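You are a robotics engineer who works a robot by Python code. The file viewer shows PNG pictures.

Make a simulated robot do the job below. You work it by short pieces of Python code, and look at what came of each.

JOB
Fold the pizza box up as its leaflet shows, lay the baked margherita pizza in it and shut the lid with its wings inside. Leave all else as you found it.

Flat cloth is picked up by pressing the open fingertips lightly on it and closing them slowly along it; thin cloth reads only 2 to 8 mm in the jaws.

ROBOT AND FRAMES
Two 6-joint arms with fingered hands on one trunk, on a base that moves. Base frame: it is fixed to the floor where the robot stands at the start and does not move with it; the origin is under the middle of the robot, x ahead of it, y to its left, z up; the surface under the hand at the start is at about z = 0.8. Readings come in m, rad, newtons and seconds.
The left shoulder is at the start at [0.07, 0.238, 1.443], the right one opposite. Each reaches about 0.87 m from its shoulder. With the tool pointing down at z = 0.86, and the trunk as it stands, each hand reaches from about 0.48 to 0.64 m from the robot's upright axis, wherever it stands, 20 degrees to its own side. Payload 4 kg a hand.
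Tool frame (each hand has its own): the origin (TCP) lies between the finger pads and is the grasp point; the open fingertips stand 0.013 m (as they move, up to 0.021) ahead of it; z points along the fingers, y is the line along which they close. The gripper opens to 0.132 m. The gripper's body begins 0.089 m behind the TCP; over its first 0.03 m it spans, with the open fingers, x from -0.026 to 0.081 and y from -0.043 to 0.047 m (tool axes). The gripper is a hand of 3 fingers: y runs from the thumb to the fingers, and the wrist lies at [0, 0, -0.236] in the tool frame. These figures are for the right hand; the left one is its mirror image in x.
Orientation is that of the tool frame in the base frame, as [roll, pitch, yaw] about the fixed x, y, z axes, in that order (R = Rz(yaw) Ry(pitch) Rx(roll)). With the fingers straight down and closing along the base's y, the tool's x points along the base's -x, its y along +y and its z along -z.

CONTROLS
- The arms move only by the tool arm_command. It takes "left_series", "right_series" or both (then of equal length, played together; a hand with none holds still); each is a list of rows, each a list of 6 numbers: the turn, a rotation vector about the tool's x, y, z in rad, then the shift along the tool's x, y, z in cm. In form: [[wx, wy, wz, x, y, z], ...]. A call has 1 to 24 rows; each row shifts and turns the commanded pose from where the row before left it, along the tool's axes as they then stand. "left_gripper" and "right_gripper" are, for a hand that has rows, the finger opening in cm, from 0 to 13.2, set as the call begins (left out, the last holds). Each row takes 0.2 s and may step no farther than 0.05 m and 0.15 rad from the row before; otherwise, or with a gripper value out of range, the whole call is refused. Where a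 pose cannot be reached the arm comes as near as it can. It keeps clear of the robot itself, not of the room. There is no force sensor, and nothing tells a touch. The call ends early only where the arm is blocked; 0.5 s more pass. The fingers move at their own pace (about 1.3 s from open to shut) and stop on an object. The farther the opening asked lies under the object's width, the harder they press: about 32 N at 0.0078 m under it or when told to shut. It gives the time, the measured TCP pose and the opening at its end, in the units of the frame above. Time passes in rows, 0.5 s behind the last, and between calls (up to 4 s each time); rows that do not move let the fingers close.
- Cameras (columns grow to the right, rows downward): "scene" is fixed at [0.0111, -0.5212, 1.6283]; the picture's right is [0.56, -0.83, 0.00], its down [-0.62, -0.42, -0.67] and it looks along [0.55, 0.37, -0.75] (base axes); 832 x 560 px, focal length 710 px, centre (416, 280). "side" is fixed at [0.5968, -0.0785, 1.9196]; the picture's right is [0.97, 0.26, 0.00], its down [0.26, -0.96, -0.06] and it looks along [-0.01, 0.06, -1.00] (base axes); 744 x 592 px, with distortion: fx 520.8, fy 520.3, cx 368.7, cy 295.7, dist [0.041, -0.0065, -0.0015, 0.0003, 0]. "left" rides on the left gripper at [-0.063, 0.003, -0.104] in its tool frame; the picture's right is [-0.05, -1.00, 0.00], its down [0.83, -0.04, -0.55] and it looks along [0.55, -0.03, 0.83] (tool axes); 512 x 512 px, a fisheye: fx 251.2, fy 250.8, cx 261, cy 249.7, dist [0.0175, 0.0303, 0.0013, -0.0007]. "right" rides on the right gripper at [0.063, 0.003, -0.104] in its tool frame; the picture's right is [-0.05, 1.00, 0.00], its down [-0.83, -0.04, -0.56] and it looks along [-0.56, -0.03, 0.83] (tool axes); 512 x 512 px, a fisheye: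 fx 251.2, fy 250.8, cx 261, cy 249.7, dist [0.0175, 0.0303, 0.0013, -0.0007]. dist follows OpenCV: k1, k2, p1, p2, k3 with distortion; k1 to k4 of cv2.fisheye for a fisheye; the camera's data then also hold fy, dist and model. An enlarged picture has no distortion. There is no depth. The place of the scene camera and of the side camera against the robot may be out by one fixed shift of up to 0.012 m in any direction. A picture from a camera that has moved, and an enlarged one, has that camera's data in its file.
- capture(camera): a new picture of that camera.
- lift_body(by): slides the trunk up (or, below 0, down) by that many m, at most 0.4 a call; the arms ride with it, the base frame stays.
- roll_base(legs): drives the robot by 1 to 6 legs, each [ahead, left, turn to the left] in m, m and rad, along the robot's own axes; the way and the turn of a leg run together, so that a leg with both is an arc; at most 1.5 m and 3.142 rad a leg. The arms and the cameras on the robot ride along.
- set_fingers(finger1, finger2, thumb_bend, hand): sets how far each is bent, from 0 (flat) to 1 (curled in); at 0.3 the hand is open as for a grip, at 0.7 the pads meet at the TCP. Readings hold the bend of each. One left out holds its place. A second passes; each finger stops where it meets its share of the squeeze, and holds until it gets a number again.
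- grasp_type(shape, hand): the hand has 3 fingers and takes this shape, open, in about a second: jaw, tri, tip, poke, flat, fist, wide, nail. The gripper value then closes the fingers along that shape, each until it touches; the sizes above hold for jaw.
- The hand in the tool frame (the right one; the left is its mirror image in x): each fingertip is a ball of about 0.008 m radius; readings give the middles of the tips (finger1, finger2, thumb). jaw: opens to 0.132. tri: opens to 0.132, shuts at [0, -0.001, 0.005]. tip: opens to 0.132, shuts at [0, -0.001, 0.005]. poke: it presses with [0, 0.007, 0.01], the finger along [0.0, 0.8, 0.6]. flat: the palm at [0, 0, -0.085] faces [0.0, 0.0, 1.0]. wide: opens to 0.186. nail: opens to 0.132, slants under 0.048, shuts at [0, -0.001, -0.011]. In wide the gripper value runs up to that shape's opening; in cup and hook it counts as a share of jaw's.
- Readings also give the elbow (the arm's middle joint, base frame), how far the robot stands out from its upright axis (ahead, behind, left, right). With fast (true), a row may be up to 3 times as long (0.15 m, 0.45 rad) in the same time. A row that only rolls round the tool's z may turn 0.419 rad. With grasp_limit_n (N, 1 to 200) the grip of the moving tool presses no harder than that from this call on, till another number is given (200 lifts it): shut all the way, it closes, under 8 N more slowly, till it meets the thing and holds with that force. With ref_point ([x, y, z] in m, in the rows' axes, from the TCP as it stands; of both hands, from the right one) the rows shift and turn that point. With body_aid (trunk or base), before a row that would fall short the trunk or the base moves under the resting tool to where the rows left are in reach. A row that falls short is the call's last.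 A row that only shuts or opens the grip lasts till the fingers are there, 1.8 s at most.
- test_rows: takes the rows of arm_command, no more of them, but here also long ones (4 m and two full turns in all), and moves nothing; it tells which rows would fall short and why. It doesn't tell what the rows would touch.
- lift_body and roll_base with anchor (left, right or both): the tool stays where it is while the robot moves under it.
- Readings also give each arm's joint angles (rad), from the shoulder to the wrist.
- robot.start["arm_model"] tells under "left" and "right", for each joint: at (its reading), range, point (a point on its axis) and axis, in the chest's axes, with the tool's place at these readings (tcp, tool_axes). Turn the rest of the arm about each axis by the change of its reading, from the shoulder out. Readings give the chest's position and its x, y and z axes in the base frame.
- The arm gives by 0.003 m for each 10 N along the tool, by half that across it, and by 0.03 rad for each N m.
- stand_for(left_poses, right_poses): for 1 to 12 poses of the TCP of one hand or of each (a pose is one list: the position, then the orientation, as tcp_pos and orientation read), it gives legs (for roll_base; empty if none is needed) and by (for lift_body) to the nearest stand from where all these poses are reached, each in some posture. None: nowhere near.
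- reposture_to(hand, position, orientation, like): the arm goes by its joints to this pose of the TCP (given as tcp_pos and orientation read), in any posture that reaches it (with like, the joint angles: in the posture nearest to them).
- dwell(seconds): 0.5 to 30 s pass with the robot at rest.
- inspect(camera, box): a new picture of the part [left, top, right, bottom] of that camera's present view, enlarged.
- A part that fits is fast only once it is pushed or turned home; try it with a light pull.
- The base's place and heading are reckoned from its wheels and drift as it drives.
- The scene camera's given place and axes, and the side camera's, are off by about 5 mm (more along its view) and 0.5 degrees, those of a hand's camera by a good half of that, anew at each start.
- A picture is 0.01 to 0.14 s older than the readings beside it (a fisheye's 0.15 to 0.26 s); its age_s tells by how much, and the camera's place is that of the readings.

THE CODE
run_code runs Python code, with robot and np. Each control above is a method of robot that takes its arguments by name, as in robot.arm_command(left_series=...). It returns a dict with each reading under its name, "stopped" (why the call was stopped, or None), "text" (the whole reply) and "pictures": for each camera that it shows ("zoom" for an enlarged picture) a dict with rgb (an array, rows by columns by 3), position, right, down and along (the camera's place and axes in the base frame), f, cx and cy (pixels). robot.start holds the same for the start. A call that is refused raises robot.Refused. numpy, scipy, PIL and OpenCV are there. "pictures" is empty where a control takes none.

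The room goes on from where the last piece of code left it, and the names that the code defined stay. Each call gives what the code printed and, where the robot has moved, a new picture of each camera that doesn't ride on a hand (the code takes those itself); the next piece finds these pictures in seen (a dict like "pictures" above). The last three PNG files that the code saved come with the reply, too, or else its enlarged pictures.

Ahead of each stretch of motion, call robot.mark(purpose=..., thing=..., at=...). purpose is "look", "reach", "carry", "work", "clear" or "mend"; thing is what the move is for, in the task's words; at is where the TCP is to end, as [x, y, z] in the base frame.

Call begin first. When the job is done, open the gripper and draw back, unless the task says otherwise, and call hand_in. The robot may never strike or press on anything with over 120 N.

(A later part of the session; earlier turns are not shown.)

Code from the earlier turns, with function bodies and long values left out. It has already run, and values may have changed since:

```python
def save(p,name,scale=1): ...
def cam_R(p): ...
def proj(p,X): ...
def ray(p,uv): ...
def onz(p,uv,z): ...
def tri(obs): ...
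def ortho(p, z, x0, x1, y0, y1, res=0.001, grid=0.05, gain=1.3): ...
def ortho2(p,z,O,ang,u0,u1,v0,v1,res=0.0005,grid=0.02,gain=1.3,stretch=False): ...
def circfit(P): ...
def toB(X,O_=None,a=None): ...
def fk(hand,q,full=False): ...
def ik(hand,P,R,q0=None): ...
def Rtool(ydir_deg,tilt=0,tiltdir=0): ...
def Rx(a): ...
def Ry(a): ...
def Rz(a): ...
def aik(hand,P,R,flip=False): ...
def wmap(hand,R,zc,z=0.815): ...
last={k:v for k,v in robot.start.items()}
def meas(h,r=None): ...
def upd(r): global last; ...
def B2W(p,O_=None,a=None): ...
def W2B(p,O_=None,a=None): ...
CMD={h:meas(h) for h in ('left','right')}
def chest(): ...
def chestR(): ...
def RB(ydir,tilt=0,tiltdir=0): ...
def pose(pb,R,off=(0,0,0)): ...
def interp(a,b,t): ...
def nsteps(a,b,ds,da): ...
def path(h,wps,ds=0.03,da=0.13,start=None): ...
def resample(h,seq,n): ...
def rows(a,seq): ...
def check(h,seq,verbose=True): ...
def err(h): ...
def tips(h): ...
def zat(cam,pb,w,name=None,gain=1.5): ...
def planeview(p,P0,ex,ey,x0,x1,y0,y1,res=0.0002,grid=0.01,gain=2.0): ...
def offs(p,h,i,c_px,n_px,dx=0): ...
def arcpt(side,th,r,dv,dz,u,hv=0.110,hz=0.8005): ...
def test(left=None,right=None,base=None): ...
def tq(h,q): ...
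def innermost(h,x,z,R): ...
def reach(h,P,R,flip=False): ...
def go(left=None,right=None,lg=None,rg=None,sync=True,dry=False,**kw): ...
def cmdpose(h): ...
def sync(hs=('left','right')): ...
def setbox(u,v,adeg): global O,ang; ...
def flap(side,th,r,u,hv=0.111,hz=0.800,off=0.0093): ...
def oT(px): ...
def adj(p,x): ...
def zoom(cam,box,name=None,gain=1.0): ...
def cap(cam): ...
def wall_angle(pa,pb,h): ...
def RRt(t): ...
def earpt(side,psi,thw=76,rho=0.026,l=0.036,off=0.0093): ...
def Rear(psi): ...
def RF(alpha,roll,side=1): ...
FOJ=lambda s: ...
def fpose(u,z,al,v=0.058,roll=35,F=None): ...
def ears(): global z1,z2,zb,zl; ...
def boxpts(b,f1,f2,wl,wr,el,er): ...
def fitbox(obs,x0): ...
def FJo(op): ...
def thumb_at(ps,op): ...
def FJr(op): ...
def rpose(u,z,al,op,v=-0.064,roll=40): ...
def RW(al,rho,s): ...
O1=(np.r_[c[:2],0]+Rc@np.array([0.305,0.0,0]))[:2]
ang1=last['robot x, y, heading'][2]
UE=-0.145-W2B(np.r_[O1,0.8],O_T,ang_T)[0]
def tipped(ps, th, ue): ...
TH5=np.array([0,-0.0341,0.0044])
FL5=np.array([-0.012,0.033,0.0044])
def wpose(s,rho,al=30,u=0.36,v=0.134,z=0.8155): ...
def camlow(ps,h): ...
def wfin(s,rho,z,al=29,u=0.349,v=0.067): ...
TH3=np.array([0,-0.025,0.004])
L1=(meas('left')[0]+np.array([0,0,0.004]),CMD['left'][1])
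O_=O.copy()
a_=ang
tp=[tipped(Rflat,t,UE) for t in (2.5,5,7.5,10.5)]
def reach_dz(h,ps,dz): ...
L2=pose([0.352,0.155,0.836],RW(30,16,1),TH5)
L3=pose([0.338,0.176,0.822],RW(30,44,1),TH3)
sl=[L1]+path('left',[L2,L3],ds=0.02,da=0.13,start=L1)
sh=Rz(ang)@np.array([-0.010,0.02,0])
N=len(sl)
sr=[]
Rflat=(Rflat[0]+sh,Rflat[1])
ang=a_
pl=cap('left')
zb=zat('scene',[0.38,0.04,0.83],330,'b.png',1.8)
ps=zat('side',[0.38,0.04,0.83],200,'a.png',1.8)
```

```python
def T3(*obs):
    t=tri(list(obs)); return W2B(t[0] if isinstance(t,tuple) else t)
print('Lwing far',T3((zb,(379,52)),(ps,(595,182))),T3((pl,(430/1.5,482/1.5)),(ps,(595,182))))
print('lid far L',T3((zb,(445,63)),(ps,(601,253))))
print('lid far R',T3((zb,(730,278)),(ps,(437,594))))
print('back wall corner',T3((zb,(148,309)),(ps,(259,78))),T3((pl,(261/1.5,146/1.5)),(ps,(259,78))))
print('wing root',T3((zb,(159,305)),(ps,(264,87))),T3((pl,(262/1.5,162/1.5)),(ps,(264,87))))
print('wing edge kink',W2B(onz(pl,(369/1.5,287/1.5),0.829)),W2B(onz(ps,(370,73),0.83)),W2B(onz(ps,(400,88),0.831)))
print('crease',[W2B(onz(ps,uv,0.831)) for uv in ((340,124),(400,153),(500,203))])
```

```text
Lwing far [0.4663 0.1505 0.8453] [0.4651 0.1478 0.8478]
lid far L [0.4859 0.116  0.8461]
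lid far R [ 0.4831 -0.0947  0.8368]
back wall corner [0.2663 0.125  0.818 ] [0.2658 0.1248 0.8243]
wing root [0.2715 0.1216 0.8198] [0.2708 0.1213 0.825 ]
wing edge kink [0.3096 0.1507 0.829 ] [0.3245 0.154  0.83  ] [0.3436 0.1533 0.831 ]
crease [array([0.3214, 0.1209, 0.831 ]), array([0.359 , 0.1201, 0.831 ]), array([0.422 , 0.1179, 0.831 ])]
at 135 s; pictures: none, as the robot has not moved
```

```python
O=B2W([-0.010,0.024,0])[:2]; ang-=np.radians(1.7)
def FLo(op,s): return np.array([-0.012*s,(op/100+0.017)/2-0.001,0.0045])
def THo(op): return np.array([0,-(op/100+0.017)/2-0.0005,0.004])
def gpose(s,rho,z,al=30,u=0.33,v=0.106,op=1.8): return pose([u,s*v,z],RW(al,rho,s),FLo(op,s))
# the left arm stands about 3 mm ahead of its aim here
G0=gpose(1,46,0.8395,u=0.327,v=0.1065)
print('thumb open',W2B(G0[0]+G0[1]@THo(3.3)),'finger open',W2B(G0[0]+G0[1]@FLo(3.3,1)),'thumb closed',W2B(G0[0]+G0[1]@THo(1.8)))
Gs=[gpose(1,r,z,u=uu,v=0.1065) for r,z,uu in ((46,0.8395,0.327),(39,0.838,0.328),(32,0.835,0.329),(25,0.831,0.330),(18,0.825,0.331),(11,0.819,0.332),(6,0.814,0.333),(3,0.8115,0.333))]
for g in Gs: print(W2B(g[0]),W2B(g[0]+g[1]@THo(1.8)),camlow(g,'left'),'%.2f'%reach('left',*g)[1])
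robot.mark(purpose='reach',thing='left wing of the lid',at=list(map(float,G0[0])))
go(left=path('left',[G0],ds=0.01))
print(tips('left'))
pl=cap('left'); save(np.clip(pl['rgb']*1.6,0,255).astype(np.uint8),'c.png',1.5)
zb=zat('scene',[0.34,0.11,0.83],130,'b.png',1.8)
ps=zat('side',[0.34,0.11,0.83],90,'a.png',1.8)
```

```text
thumb open [0.3523 0.136  0.8196] finger open [0.3243 0.1013 0.8442] thumb closed [0.3496 0.1308 0.8243]
[0.3418 0.1212 0.8379] [0.3496 0.1308 0.8243] [0.2458 0.1928 0.8382] 0.01
[0.3418 0.1222 0.838 ] [0.3491 0.1336 0.8255] [0.2416 0.1873 0.8456] 0.34
[0.3419 0.1229 0.8367] [0.3483 0.136  0.8255] [0.2379 0.1806 0.8508] 0.28
[0.3418 0.1234 0.8345] [0.3475 0.138  0.8248] [0.2346 0.1729 0.8542] 0.22
[0.3418 0.1236 0.8303] [0.3465 0.1395 0.8222] [0.2318 0.1641 0.8548] 0.16
[0.3418 0.1236 0.8261] [0.3454 0.1405 0.8197] [0.2296 0.1545 0.8544] 0.10
[0.342  0.1234 0.8224] [0.3449 0.1409 0.8173] [0.2287 0.1472 0.8527] 0.06
[0.3416 0.1232 0.8206] [0.344  0.141  0.8164] [0.2276 0.1426 0.852 ] 0.03
left rows 3 min margin 0.01 stretch at 2 q_end [ 0.67  0.12  0.    0.41  1.18 -1.05 -2.48]
left at [0.3437 0.1205 0.8368] err mm [ 2.  -0.7 -1.1] deg [-0.2  0.   0.2] gap 0.0339
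right at [ 0.0016 -0.0611  0.7916] err mm [-1.2  1.4 -1.1] deg [-0.1  0.2  0.1] gap 0.0066
[[0.3268 0.1006 0.843 ]
 [0.3476 0.1003 0.8551]
 [0.354  0.1358 0.818 ]]
at 137 s; pictures: scene, side, c.png, b.png, a.png
```

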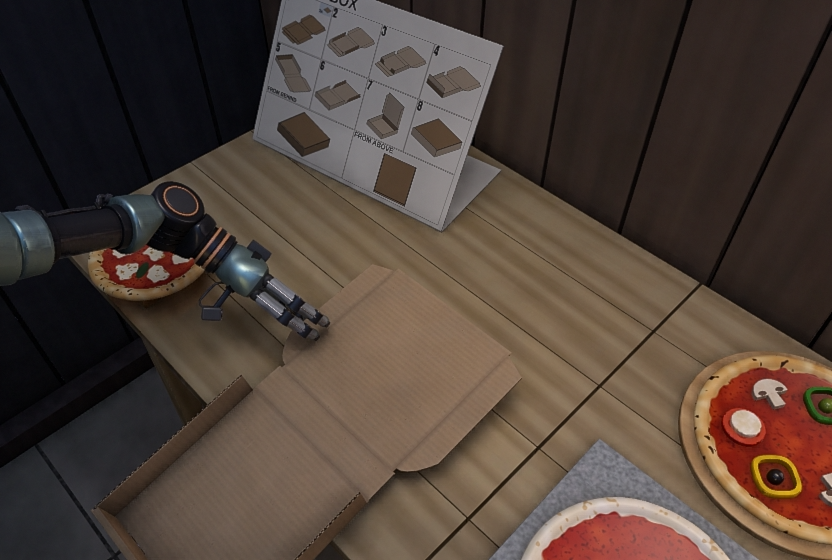

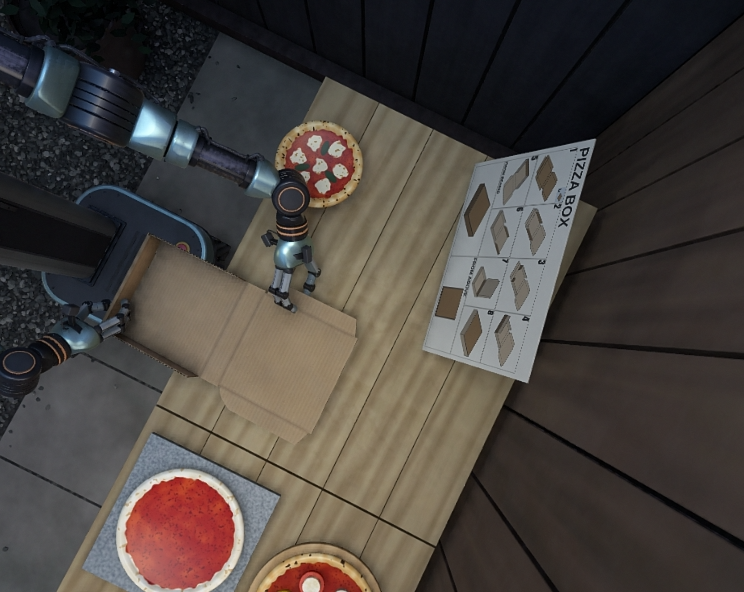

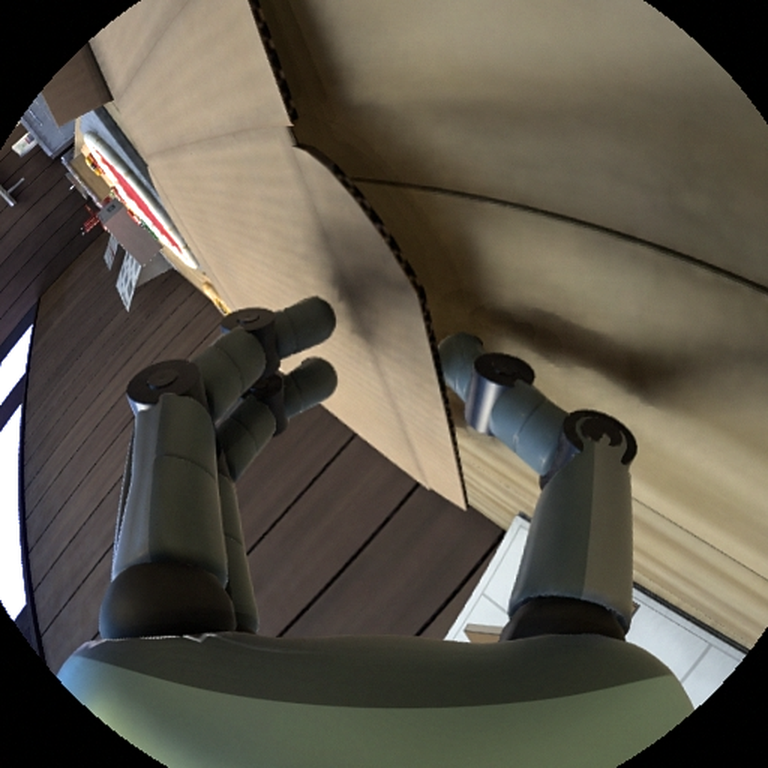

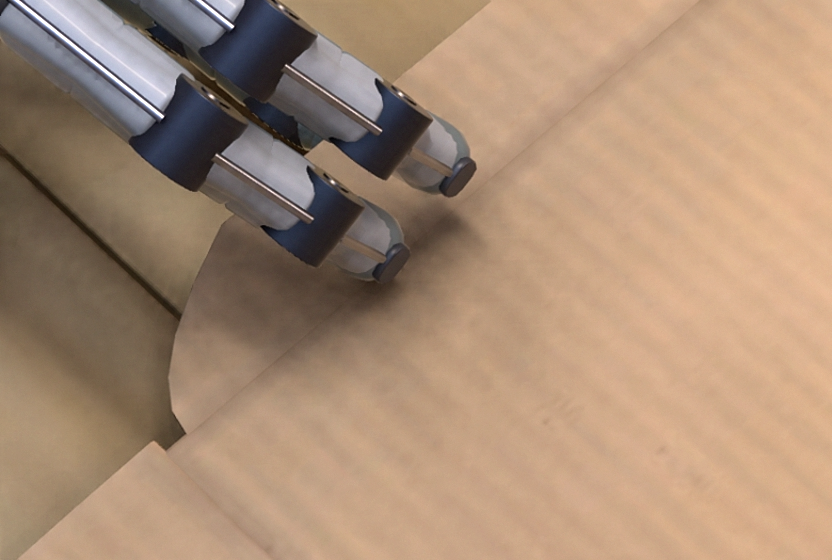

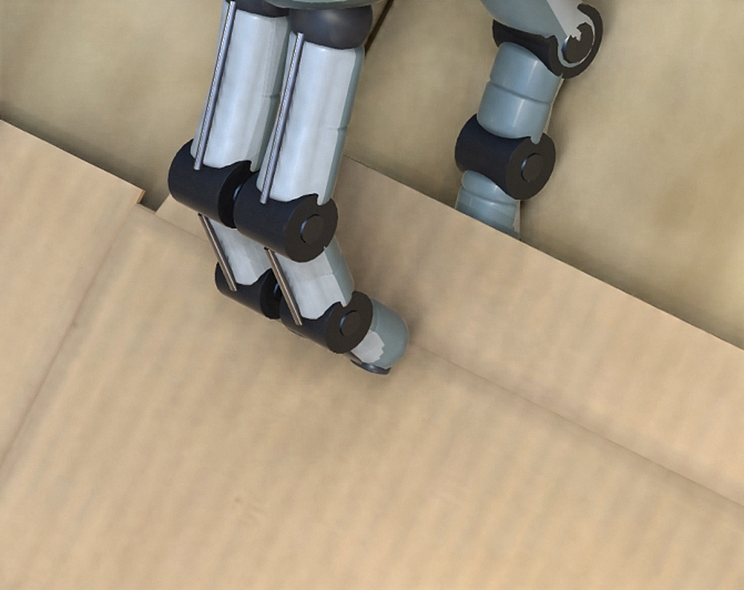

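```python
Gs=[G0]+[gpose(1,r,z,u=uu,v=vv,op=1.0) for r,z,uu,vv in ((40,0.836,0.330,0.1075),(33,0.8345,0.331,0.1065),(26,0.831,0.332,0.1055),(19,0.826,0.333,0.105),(12,0.820,0.334,0.1045),(7,0.815,0.335,0.104),(4,0.812,0.335,0.104))]
for g in Gs: print(W2B(g[0]),W2B(g[0]+g[1]@THo(1.0)),camlow(g,'left'),'%.2f'%reach('left',*g)[1])
Rt=CMD['right']
sr=[interp(Rt,Rflat,t) for t in (0,0,0.1,0.25,0.45,0.68,0.88,1)]
robot.mark(purpose='work',thing='left wing of the lid',at=list(map(float,Gs[-1][0])))
go(left=Gs,right=sr,lg=1.0)
print(tips('left'),last['left_fingertips'],last['left_bend'])
pl=cap('left'); save(np.clip(pl['rgb']*1.6,0,255).astype(np.uint8),'c.png',1.5)
zb=zat('scene',[0.38,0.10,0.82],190,'b.png',1.8)
ps=zat('side',[0.40,0.10,0.82],130,'a.png',1.8)
```

```text
[0.3418 0.1212 0.8379] [0.3482 0.128  0.8268] [0.2458 0.1928 0.8382] 0.01
[0.3427 0.12   0.838 ] [0.3487 0.1281 0.8276] [0.2431 0.1861 0.8446] 0.30
[0.3429 0.1194 0.8379] [0.3484 0.129  0.8284] [0.2395 0.1783 0.851 ] 0.28
[0.3431 0.1187 0.8358] [0.348  0.1295 0.8273] [0.2363 0.1695 0.8547] 0.22
[0.3433 0.1183 0.8322] [0.3475 0.1302 0.8249] [0.2337 0.1601 0.856 ] 0.16
[0.3435 0.1177 0.8276] [0.3469 0.1305 0.8217] [0.2316 0.15   0.8554] 0.10
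[0.3439 0.117  0.8235] [0.3468 0.1304 0.8186] [0.2308 0.1422 0.8535] 0.06
[0.3436 0.1168 0.8211] [0.3461 0.1305 0.8168] [0.2298 0.1377 0.8522] 0.03
left rows 8 min margin 0.01 stretch at 0 q_end [ 0.37 -0.16  0.    1.05 -0.11 -0.9  -1.53]
right rows 8 min margin 0.02 body at 7 q_end [-0.33 -0.16  0.    1.78  0.57 -1.51 -0.13]
left at [0.3444 0.1144 0.8214] err mm [ 0.8 -2.4  0.3] deg [-0.2  0.1  0.1] gap 0.0112
right at [ 0.0026 -0.0615  0.8237] err mm [-2.1  1.  -1.8] deg [-0.4  0.  -0.2] gap 0.0061
[[0.3348 0.102  0.8126]
 [0.3567 0.1008 0.8243]
 [0.3485 0.1307 0.8163]] [[-0.0127, 0.0121, 0.0038], [0.0121, 0.0134, 0.0046], [0.0011, -0.0167, 0.0053]] [0.68, 0.67, 0.67]
at 140 s; pictures: scene, side, c.png, b.png, a.png
```

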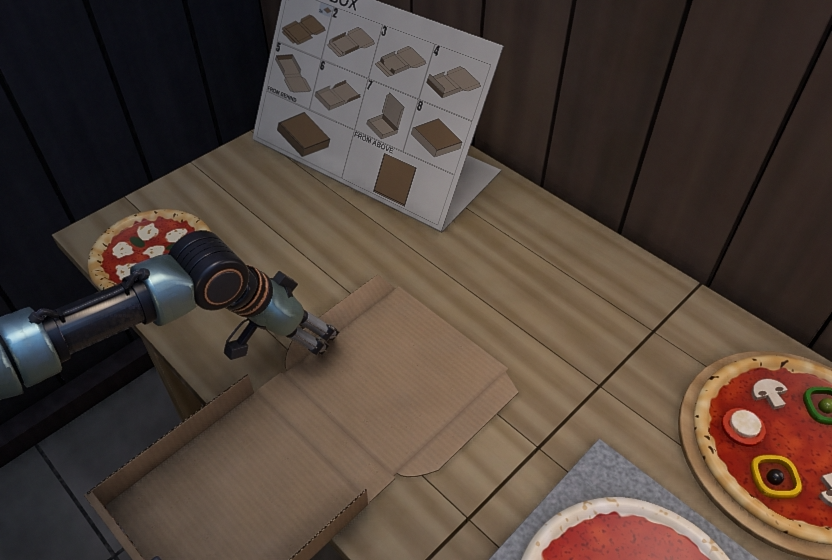

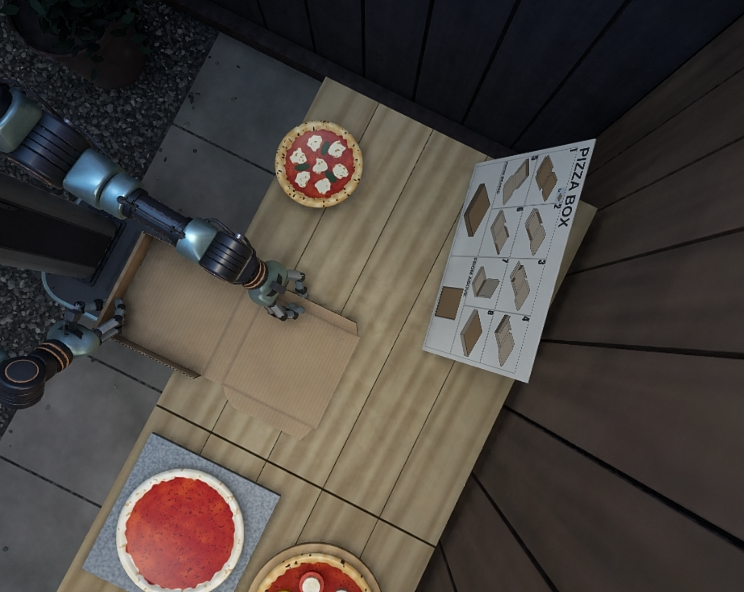

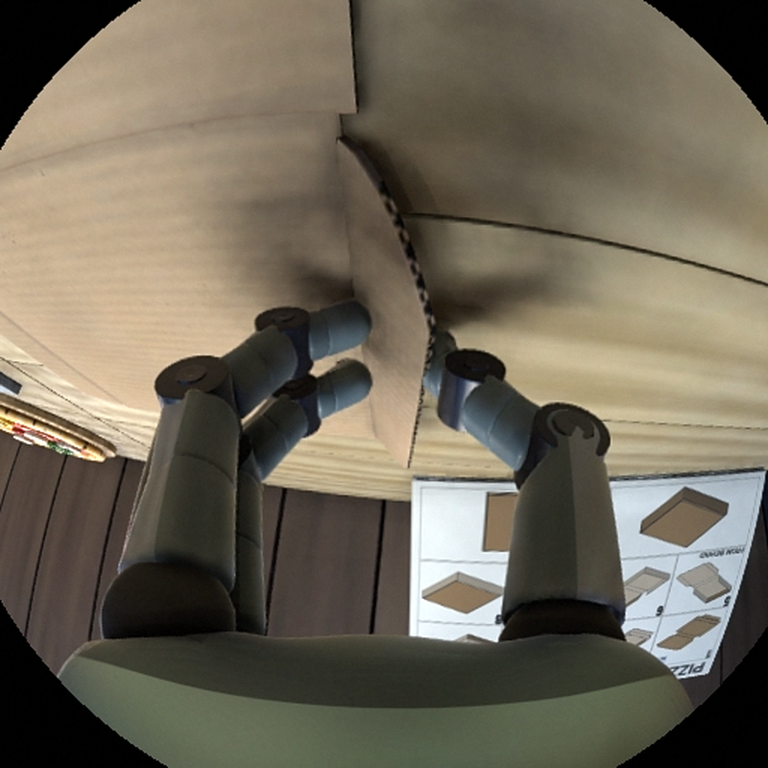

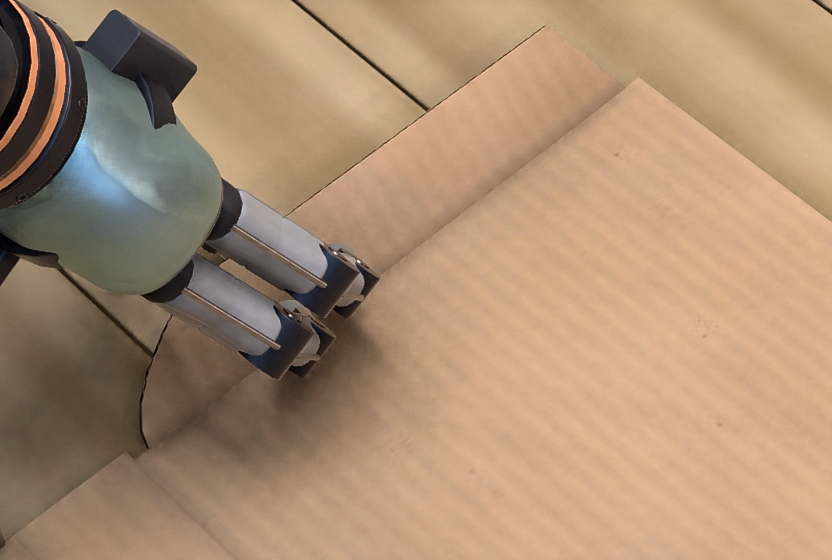

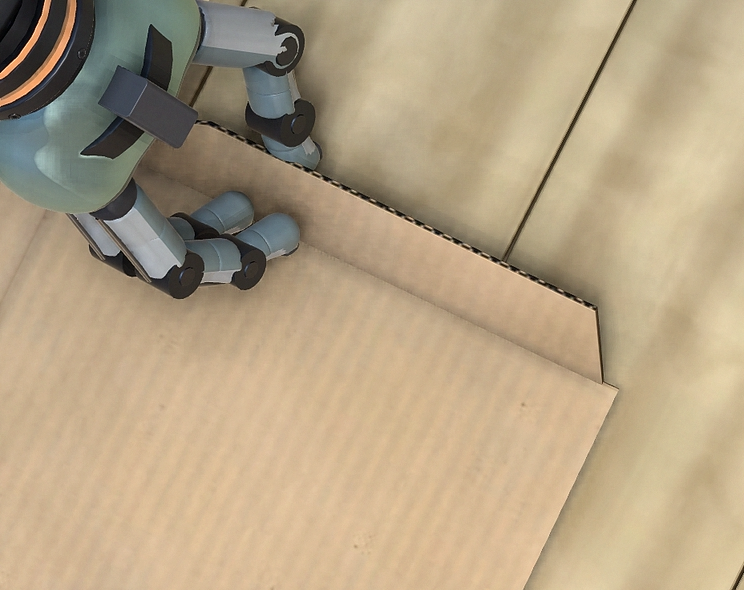

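```python
Gc=(Gs[-1][0]+Rz(ang)@np.array([0.002,-0.004,0.001]),Gs[-1][1])
robot.mark(purpose='work',thing='left wing of the lid',at=list(map(float,Gc[0])))
go(left=[Gc]*3,lg=0)
print(tips('left'),last['left_fingertips'],last['left_bend'])
pl=cap('left'); save(np.clip(pl['rgb']*1.6,0,255).astype(np.uint8),'c.png',1.5)
zb=zat('scene',[0.38,0.10,0.82],190,'b.png',1.8)
ps=zat('side',[0.40,0.10,0.82],130,'a.png',1.8)
```

```text
left rows 3 min margin 0.03 body at 0 q_end [ 0.38 -0.17  0.    1.03 -0.12 -0.9  -1.52]
left at [0.3468 0.1112 0.8226] err mm [ 1.2 -1.5  0.5] deg [-0.5 -0.  -0. ] gap 0.0098
right at [ 0.0022 -0.0625  0.8246] err mm [-2.5 -0.  -0.9] deg [-0.3  0.1 -0.3] gap 0.0071
[[0.3387 0.0996 0.8132]
 [0.3572 0.1074 0.8275]
 [0.3481 0.1209 0.8209]] [[-0.0118, 0.0112, 0.0049], [0.0114, 0.0038, 0.0012], [0.0003, -0.0098, 0.0014]] [0.69, 0.73, 0.68]
at 141 s; pictures: scene, side, c.png, b.png, a.png
```

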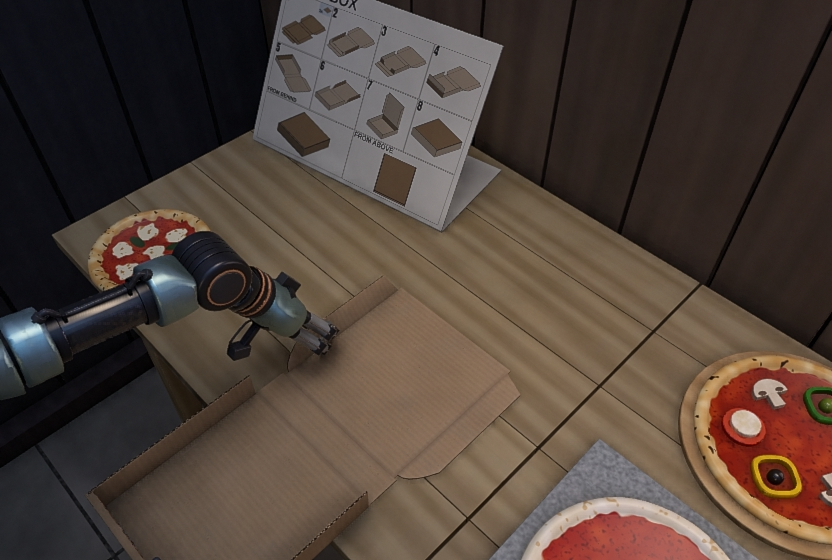

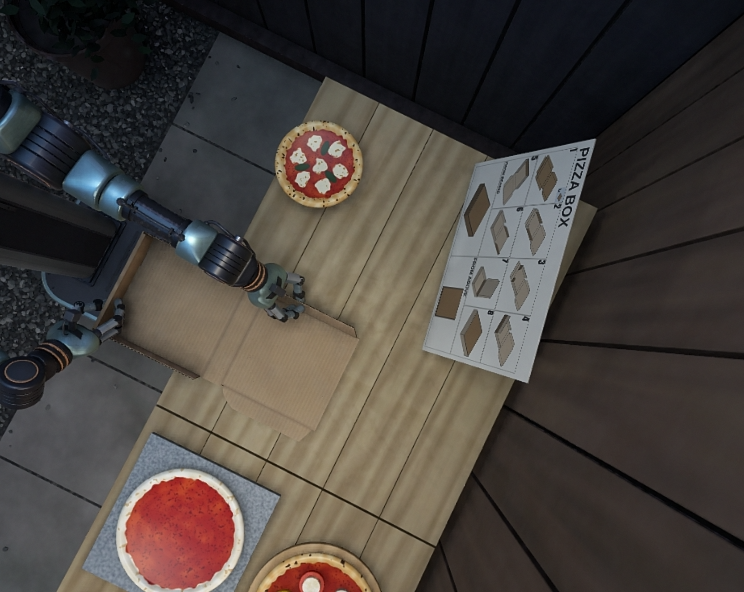

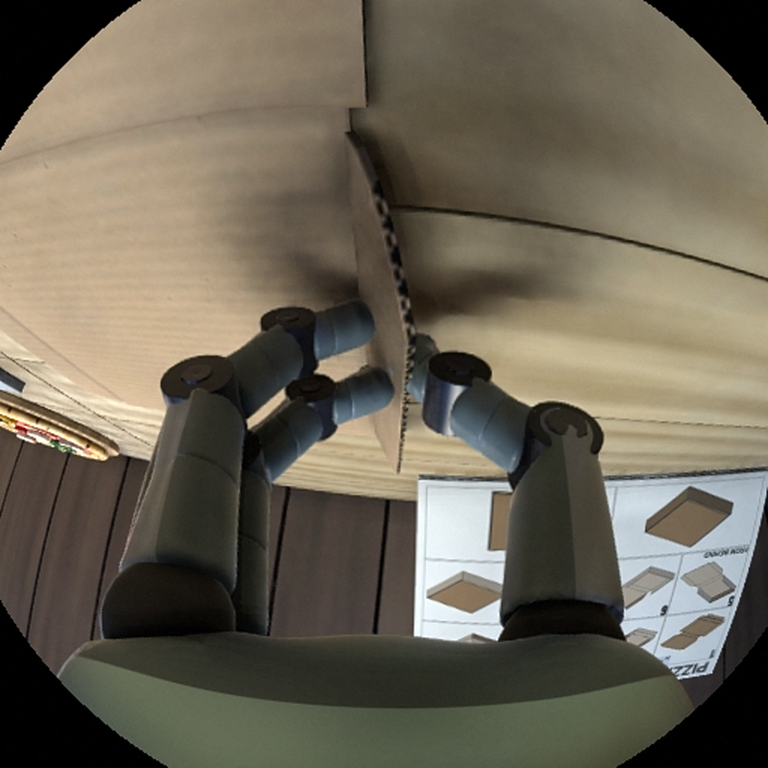

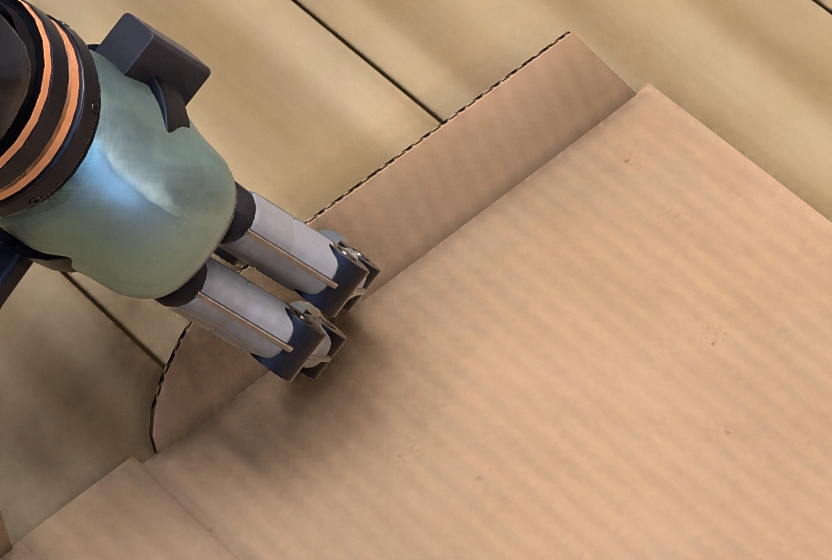

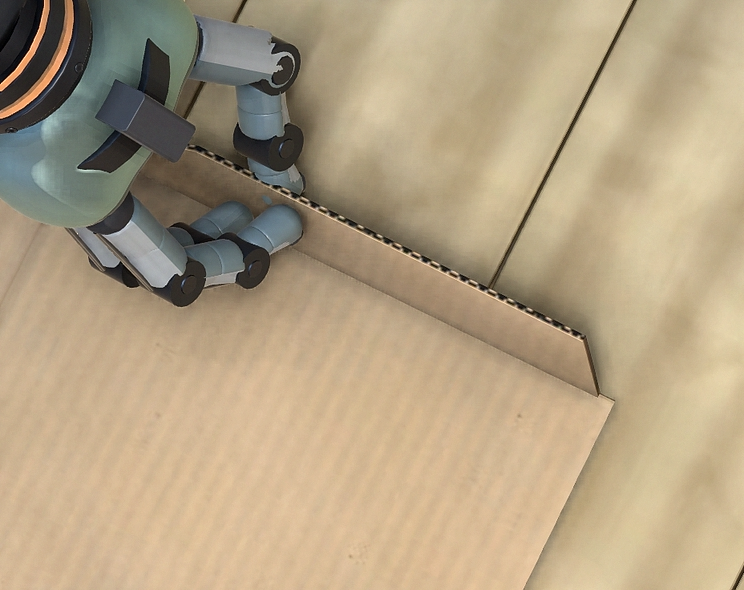

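```python
print([W2B(onz(ps,uv,0.8013)) for uv in ((614,400),(320,261))])
vc=W2B(onz(ps,(320,261),0.8013))[1]
op=5.6
P0=pose([0.343,vc-0.029,0.8165],RW(29,7,1),FLo(op,1)); P1=pose([0.343,vc-0.029,0.8125],RW(29,8,1),FLo(op,1)); P2=pose([0.343,vc-0.029,0.806],RW(29,8,1),FLo(op,1))
for g in (P0,P1,P2): print(W2B(g[0]),W2B(g[0]+g[1]@THo(op)),camlow(g,'left'),'%.2f'%reach('left',*g)[1])
robot.mark(purpose='work',thing='left wing of the lid',at=list(map(float,P2[0])))
go(left=[(Gc[0]+np.array([0,0,0.003]),Gc[1]),P0,P1,interp(P1,P2,0.5),P2],lg=op)
print(tips('left'),last['left_fingertips'],last['left_bend'])
pl=cap('left'); save(np.clip(pl['rgb']*1.6,0,255).astype(np.uint8),'c.png',1.5)
ps=zat('side',[0.40,0.10,0.82],130,'a.png',1.8)
```

```text
[array([0.4954, 0.1057, 0.8013]), array([0.3735, 0.1036, 0.8013])]
[0.3534 0.1104 0.8224] [0.3575 0.1466 0.815 ] [0.2408 0.1356 0.8544] 0.07
[0.3537 0.1104 0.8179] [0.3581 0.1465 0.8099] [0.2413 0.1371 0.8494] 0.08
[0.3537 0.1104 0.8114] [0.3581 0.1465 0.8034] [0.2413 0.1371 0.8429] 0.09
left rows 5 min margin 0.03 body at 0 q_end [ 0.45 -0.13  0.    0.9   0.01 -0.85 -1.59]
left at [0.3569 0.1071 0.818 ] err mm [ 3.2 -3.3  6.6] deg [ 0.5 -0.5  0.3] gap 0.0598
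right at [ 0.002  -0.0642  0.8249] err mm [-2.7 -1.7 -0.6] deg [-0.2  0.1 -0.3] gap 0.0071
[[0.3457 0.0619 0.8134]
 [0.3671 0.072  0.8239]
 [0.3599 0.1422 0.8117]] [[-0.012, 0.0451, 0.0044], [0.0118, 0.0349, 0.0044], [-0.0005, -0.0357, 0.0024]] [0.48, 0.54, 0.52]
at 143 s; pictures: scene, side, c.png, a.png
```

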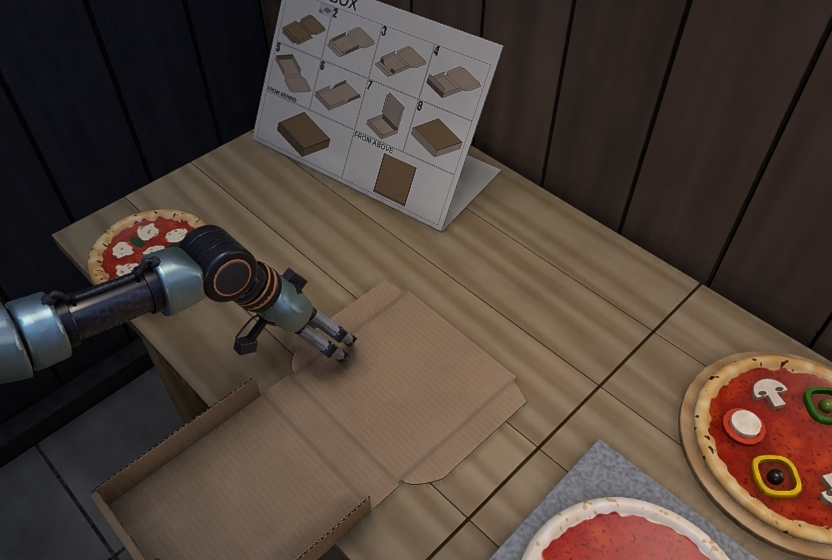

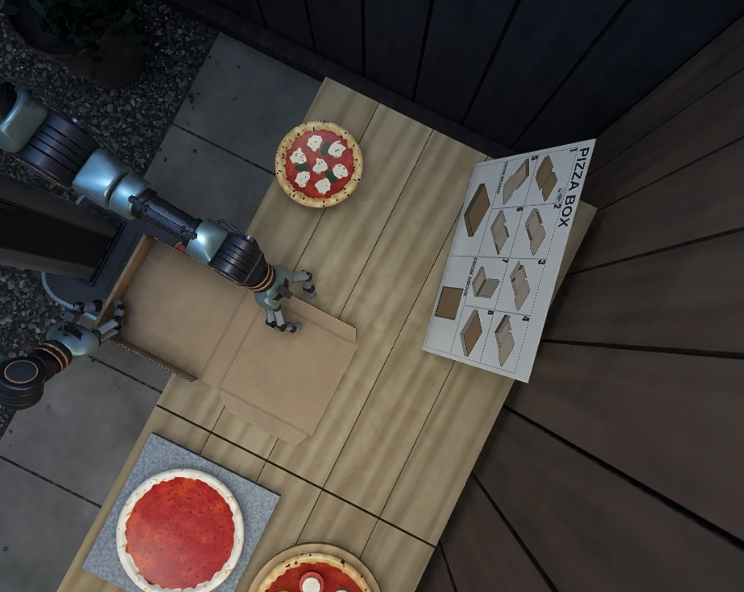

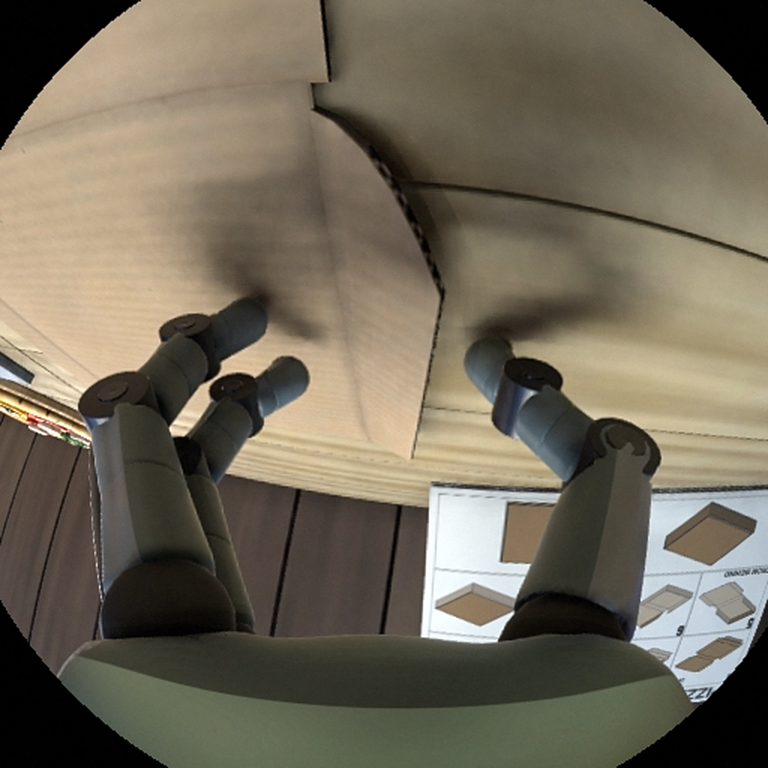

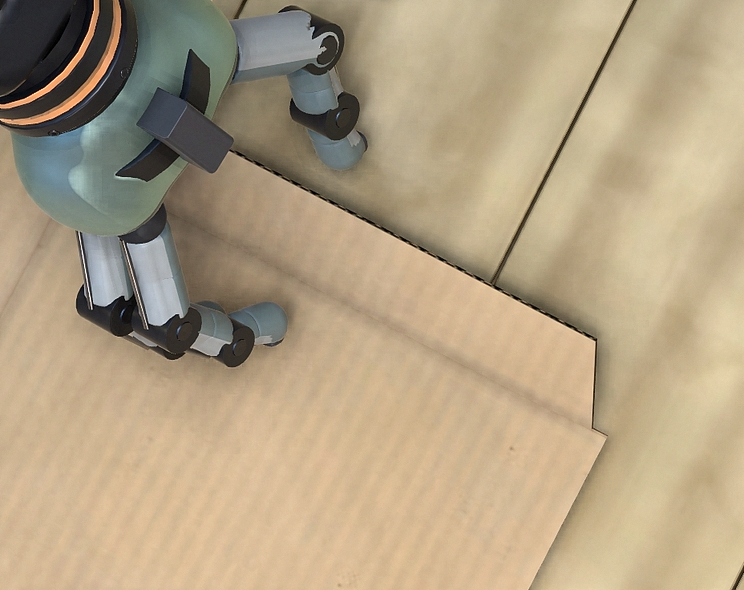

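```python
zb=zat('scene',[0.42,0.10,0.81],150,'b.png',1.8)
print('corner',T3((pl,(411/1.5,458/1.5)),(ps,(596,340))))
print('lid corner',W2B(onz(ps,(607,437),0.8013)),'wing root',W2B(onz(ps,(593,428),0.8013)),'crease',W2B(onz(ps,(300,280),0.8013)))
for z in (0.81,0.815,0.82): print(z,'edge side',W2B(onz(ps,(300,186),z)),W2B(onz(ps,(596,340),z)),'hand',W2B(onz(pl,(443/1.5,290/1.5),z)),W2B(onz(pl,(433/1.5,355/1.5),z)))
print('root by hand cam',T3((pl,(312/1.5,108/1.5)),(ps,(0,0))) if 0 else W2B(onz(pl,(312/1.5,108/1.5),0.8013)),W2B(onz(pl,(312/1.5,108/1.5),0.804)))
```

```text
corner [0.4798 0.1199 0.8185]
lid corner [0.4992 0.0922 0.8013] wing root [0.493  0.0929 0.8013] crease [0.37   0.0939 0.8013]
0.81 edge side [0.3553 0.1256 0.81  ] [0.4796 0.1229 0.81  ] hand [0.3302 0.1207 0.81  ] [0.366  0.1205 0.81  ]
0.815 edge side [0.356  0.1256 0.815 ] [0.4797 0.123  0.815 ] hand [0.3244 0.1204 0.815 ] [0.3574 0.1203 0.815 ]
0.82 edge side [0.3566 0.1257 0.82  ] [0.4798 0.1231 0.82  ] hand [0.3185 0.1202 0.82  ] [0.3489 0.1201 0.82  ]
root by hand cam [0.2833 0.0894 0.8013] [0.2822 0.0904 0.804 ]
at 143 s; pictures: b.png
```

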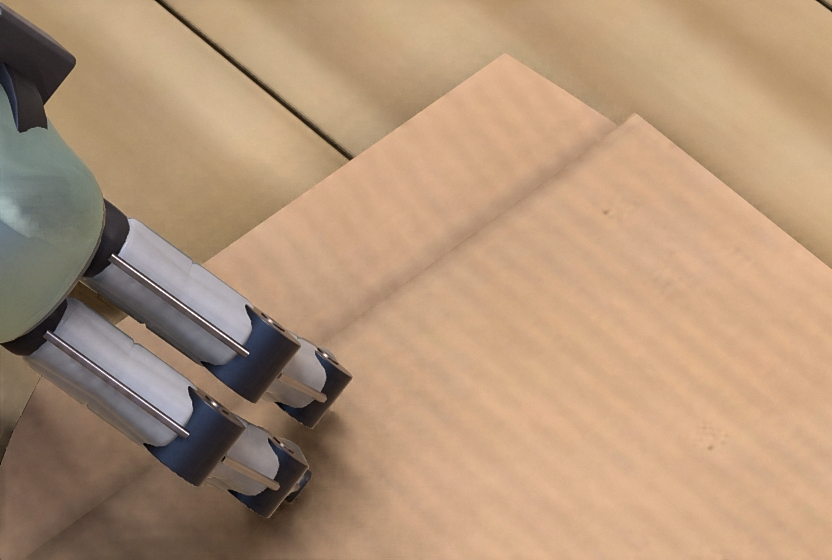

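```python
robot.mark(purpose='work',thing='left wing of the lid',at=list(map(float,CMD['left'][0])))
r=upd(robot.set_fingers(thumb_bend=0.85,hand='left'))
print(r['text'][:300])
print(tips('left'),last['left_fingertips'],last['left_bend'],err('left'))
pl=cap('left'); save(np.clip(pl['rgb']*1.6,0,255).astype(np.uint8),'c.png',1.5)
zb=zat('scene',[0.38,0.10,0.82],190,'b.png',1.8)
ps=zat('side',[0.40,0.10,0.82],130,'a.png',1.8)
```

```text
clock: 144.1
left_tcp_pos: [0.4499, -0.0776, 0.8192]
left_orientation: [3.012, -0.515, -0.197]
left_finger_gap: 0.0517
left_shape: fingers
left_bend: [0.47, 0.53, 0.66]
left_fingertips: [[-0.0119, 0.0467, 0.0054], [0.0119, 0.0359, 0.0051], [0.0005, -0.019, 0.0061]]
left_joint angles: [0.438, -0.133,
[[0.3463 0.0641 0.8139]
 [0.3675 0.0749 0.8247]
 [0.3616 0.1292 0.812 ]] [[-0.0119, 0.0467, 0.0054], [0.0119, 0.0359, 0.0051], [0.0005, -0.019, 0.0061]] [0.47, 0.53, 0.66] (array([3.2117, 0.7256, 7.806 ]), array([ 0.5017, -0.5072,  0.3163]))
at 144 s; pictures: scene, side, c.png, b.png, a.png
```

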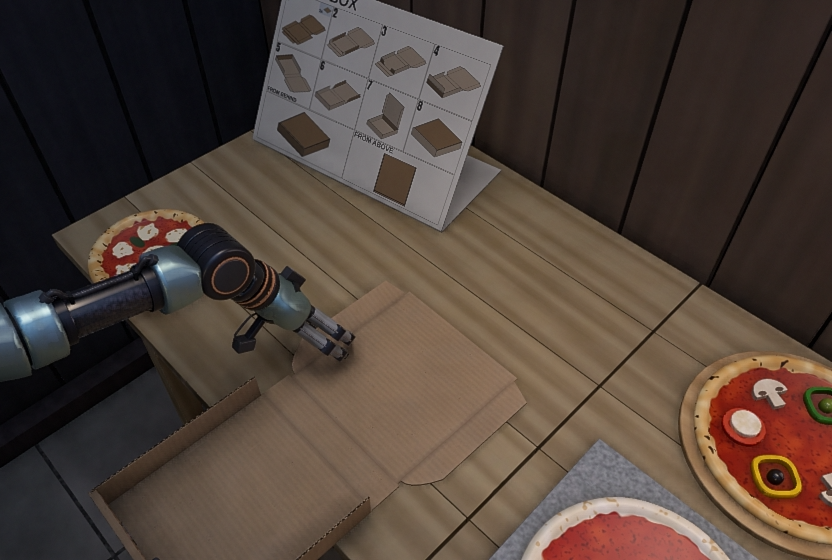

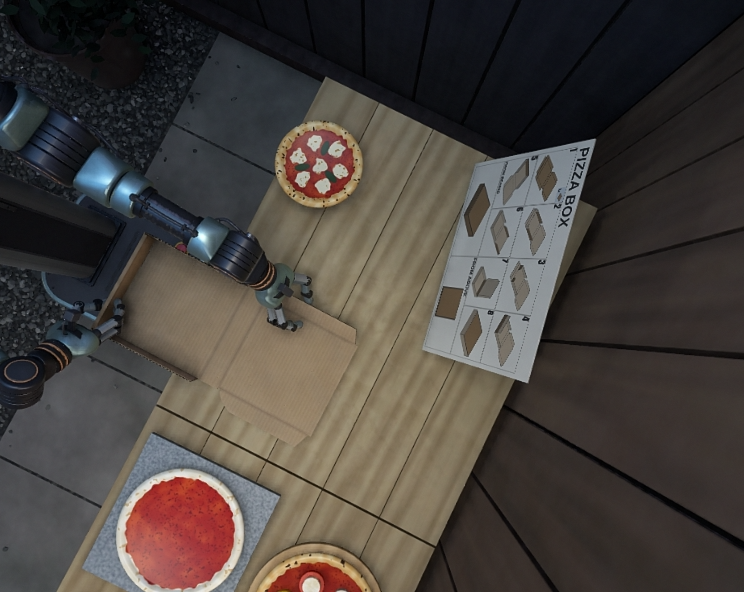

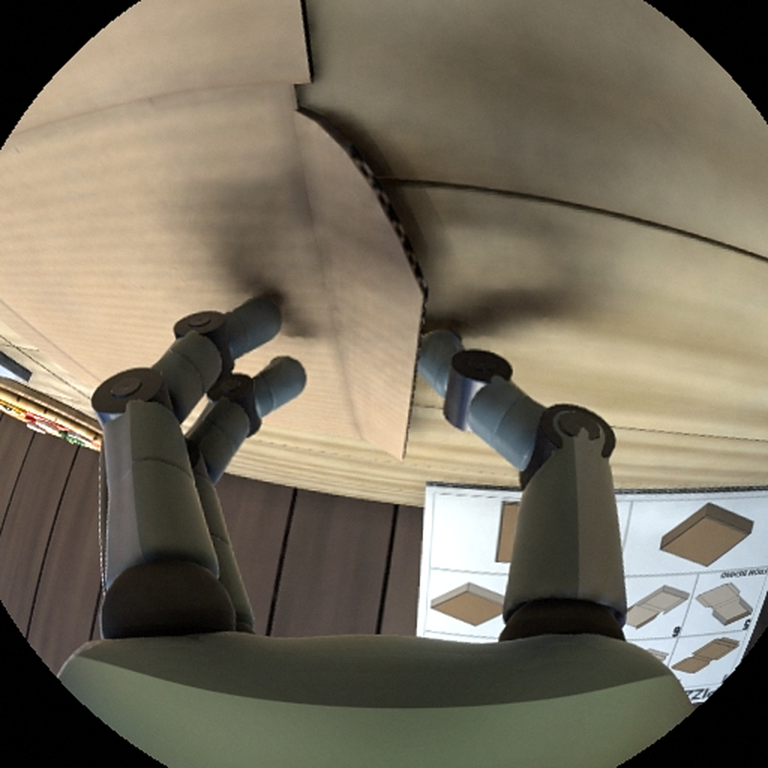

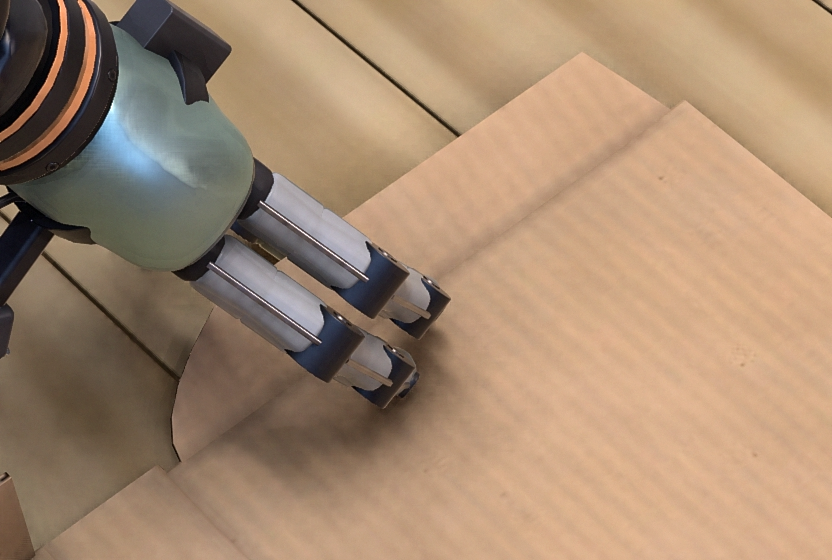

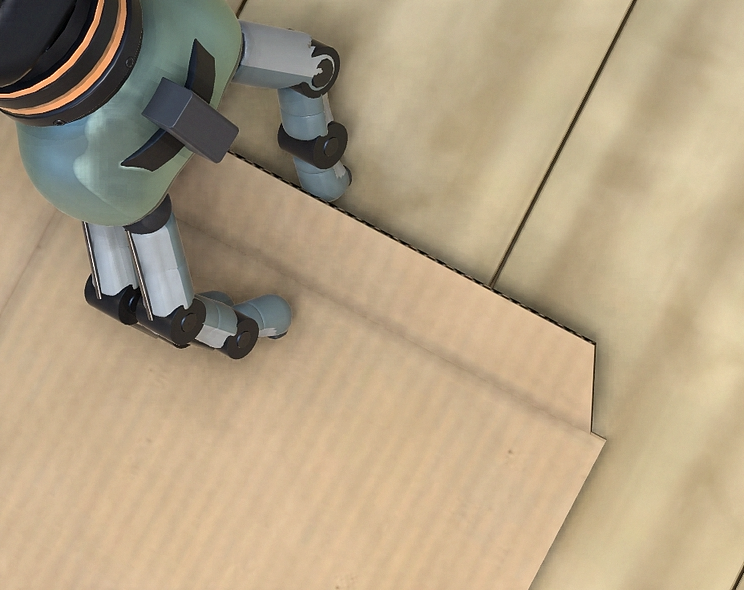

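```python
sync(('left',))
Pc,Rc_=CMD['left']; off=np.array([-0.012,0.046,0.005]); pf=Pc+Rc_@off
def unroll(rho): 
    R=RW(29,rho,1); return (pf-R@off,R)
U=unroll(4.5); print(reach('left',*U)[1:])
go(left=[unroll(6),U,U])
print(tips('left'),last['left_fingertips'],last['left_bend'])
pl=cap('left'); save(np.clip(pl['rgb']*1.6,0,255).astype(np.uint8),'c.png',1.5)
zb=zat('scene',[0.38,0.10,0.82],190,'b.png',1.8)
ps=zat('side',[0.40,0.10,0.82],130,'a.png',1.8)
```

```text
left cmd [0.3553 0.1091 0.8102] err [1.7 2.  9. ] [ 0.52 -0.51  0.32]
(np.float64(0.06294416965505381), 'body')
left rows 3 min margin 0.06 body at 1 q_end [ 0.46 -0.16  0.    0.9  -0.11 -0.85 -1.51]
left at [0.3561 0.1113 0.8192] err mm [2.2 2.2 6.5] deg [-0.6 -0.3  0.2] gap 0.0369
right at [ 0.0022 -0.0635  0.8244] err mm [-2.5 -1.  -1.1] deg [-0.3  0.2 -0.2] gap 0.0066
[[0.3467 0.0639 0.8125]
 [0.3677 0.0751 0.8234]
 [0.3586 0.1157 0.8149]] [[-0.0118, 0.047, 0.0053], [0.0119, 0.0359, 0.0051], [0.0001, -0.0048, 0.0046]] [0.47, 0.53, 0.7]
at 145 s; pictures: scene, side, c.png, b.png, a.png
```

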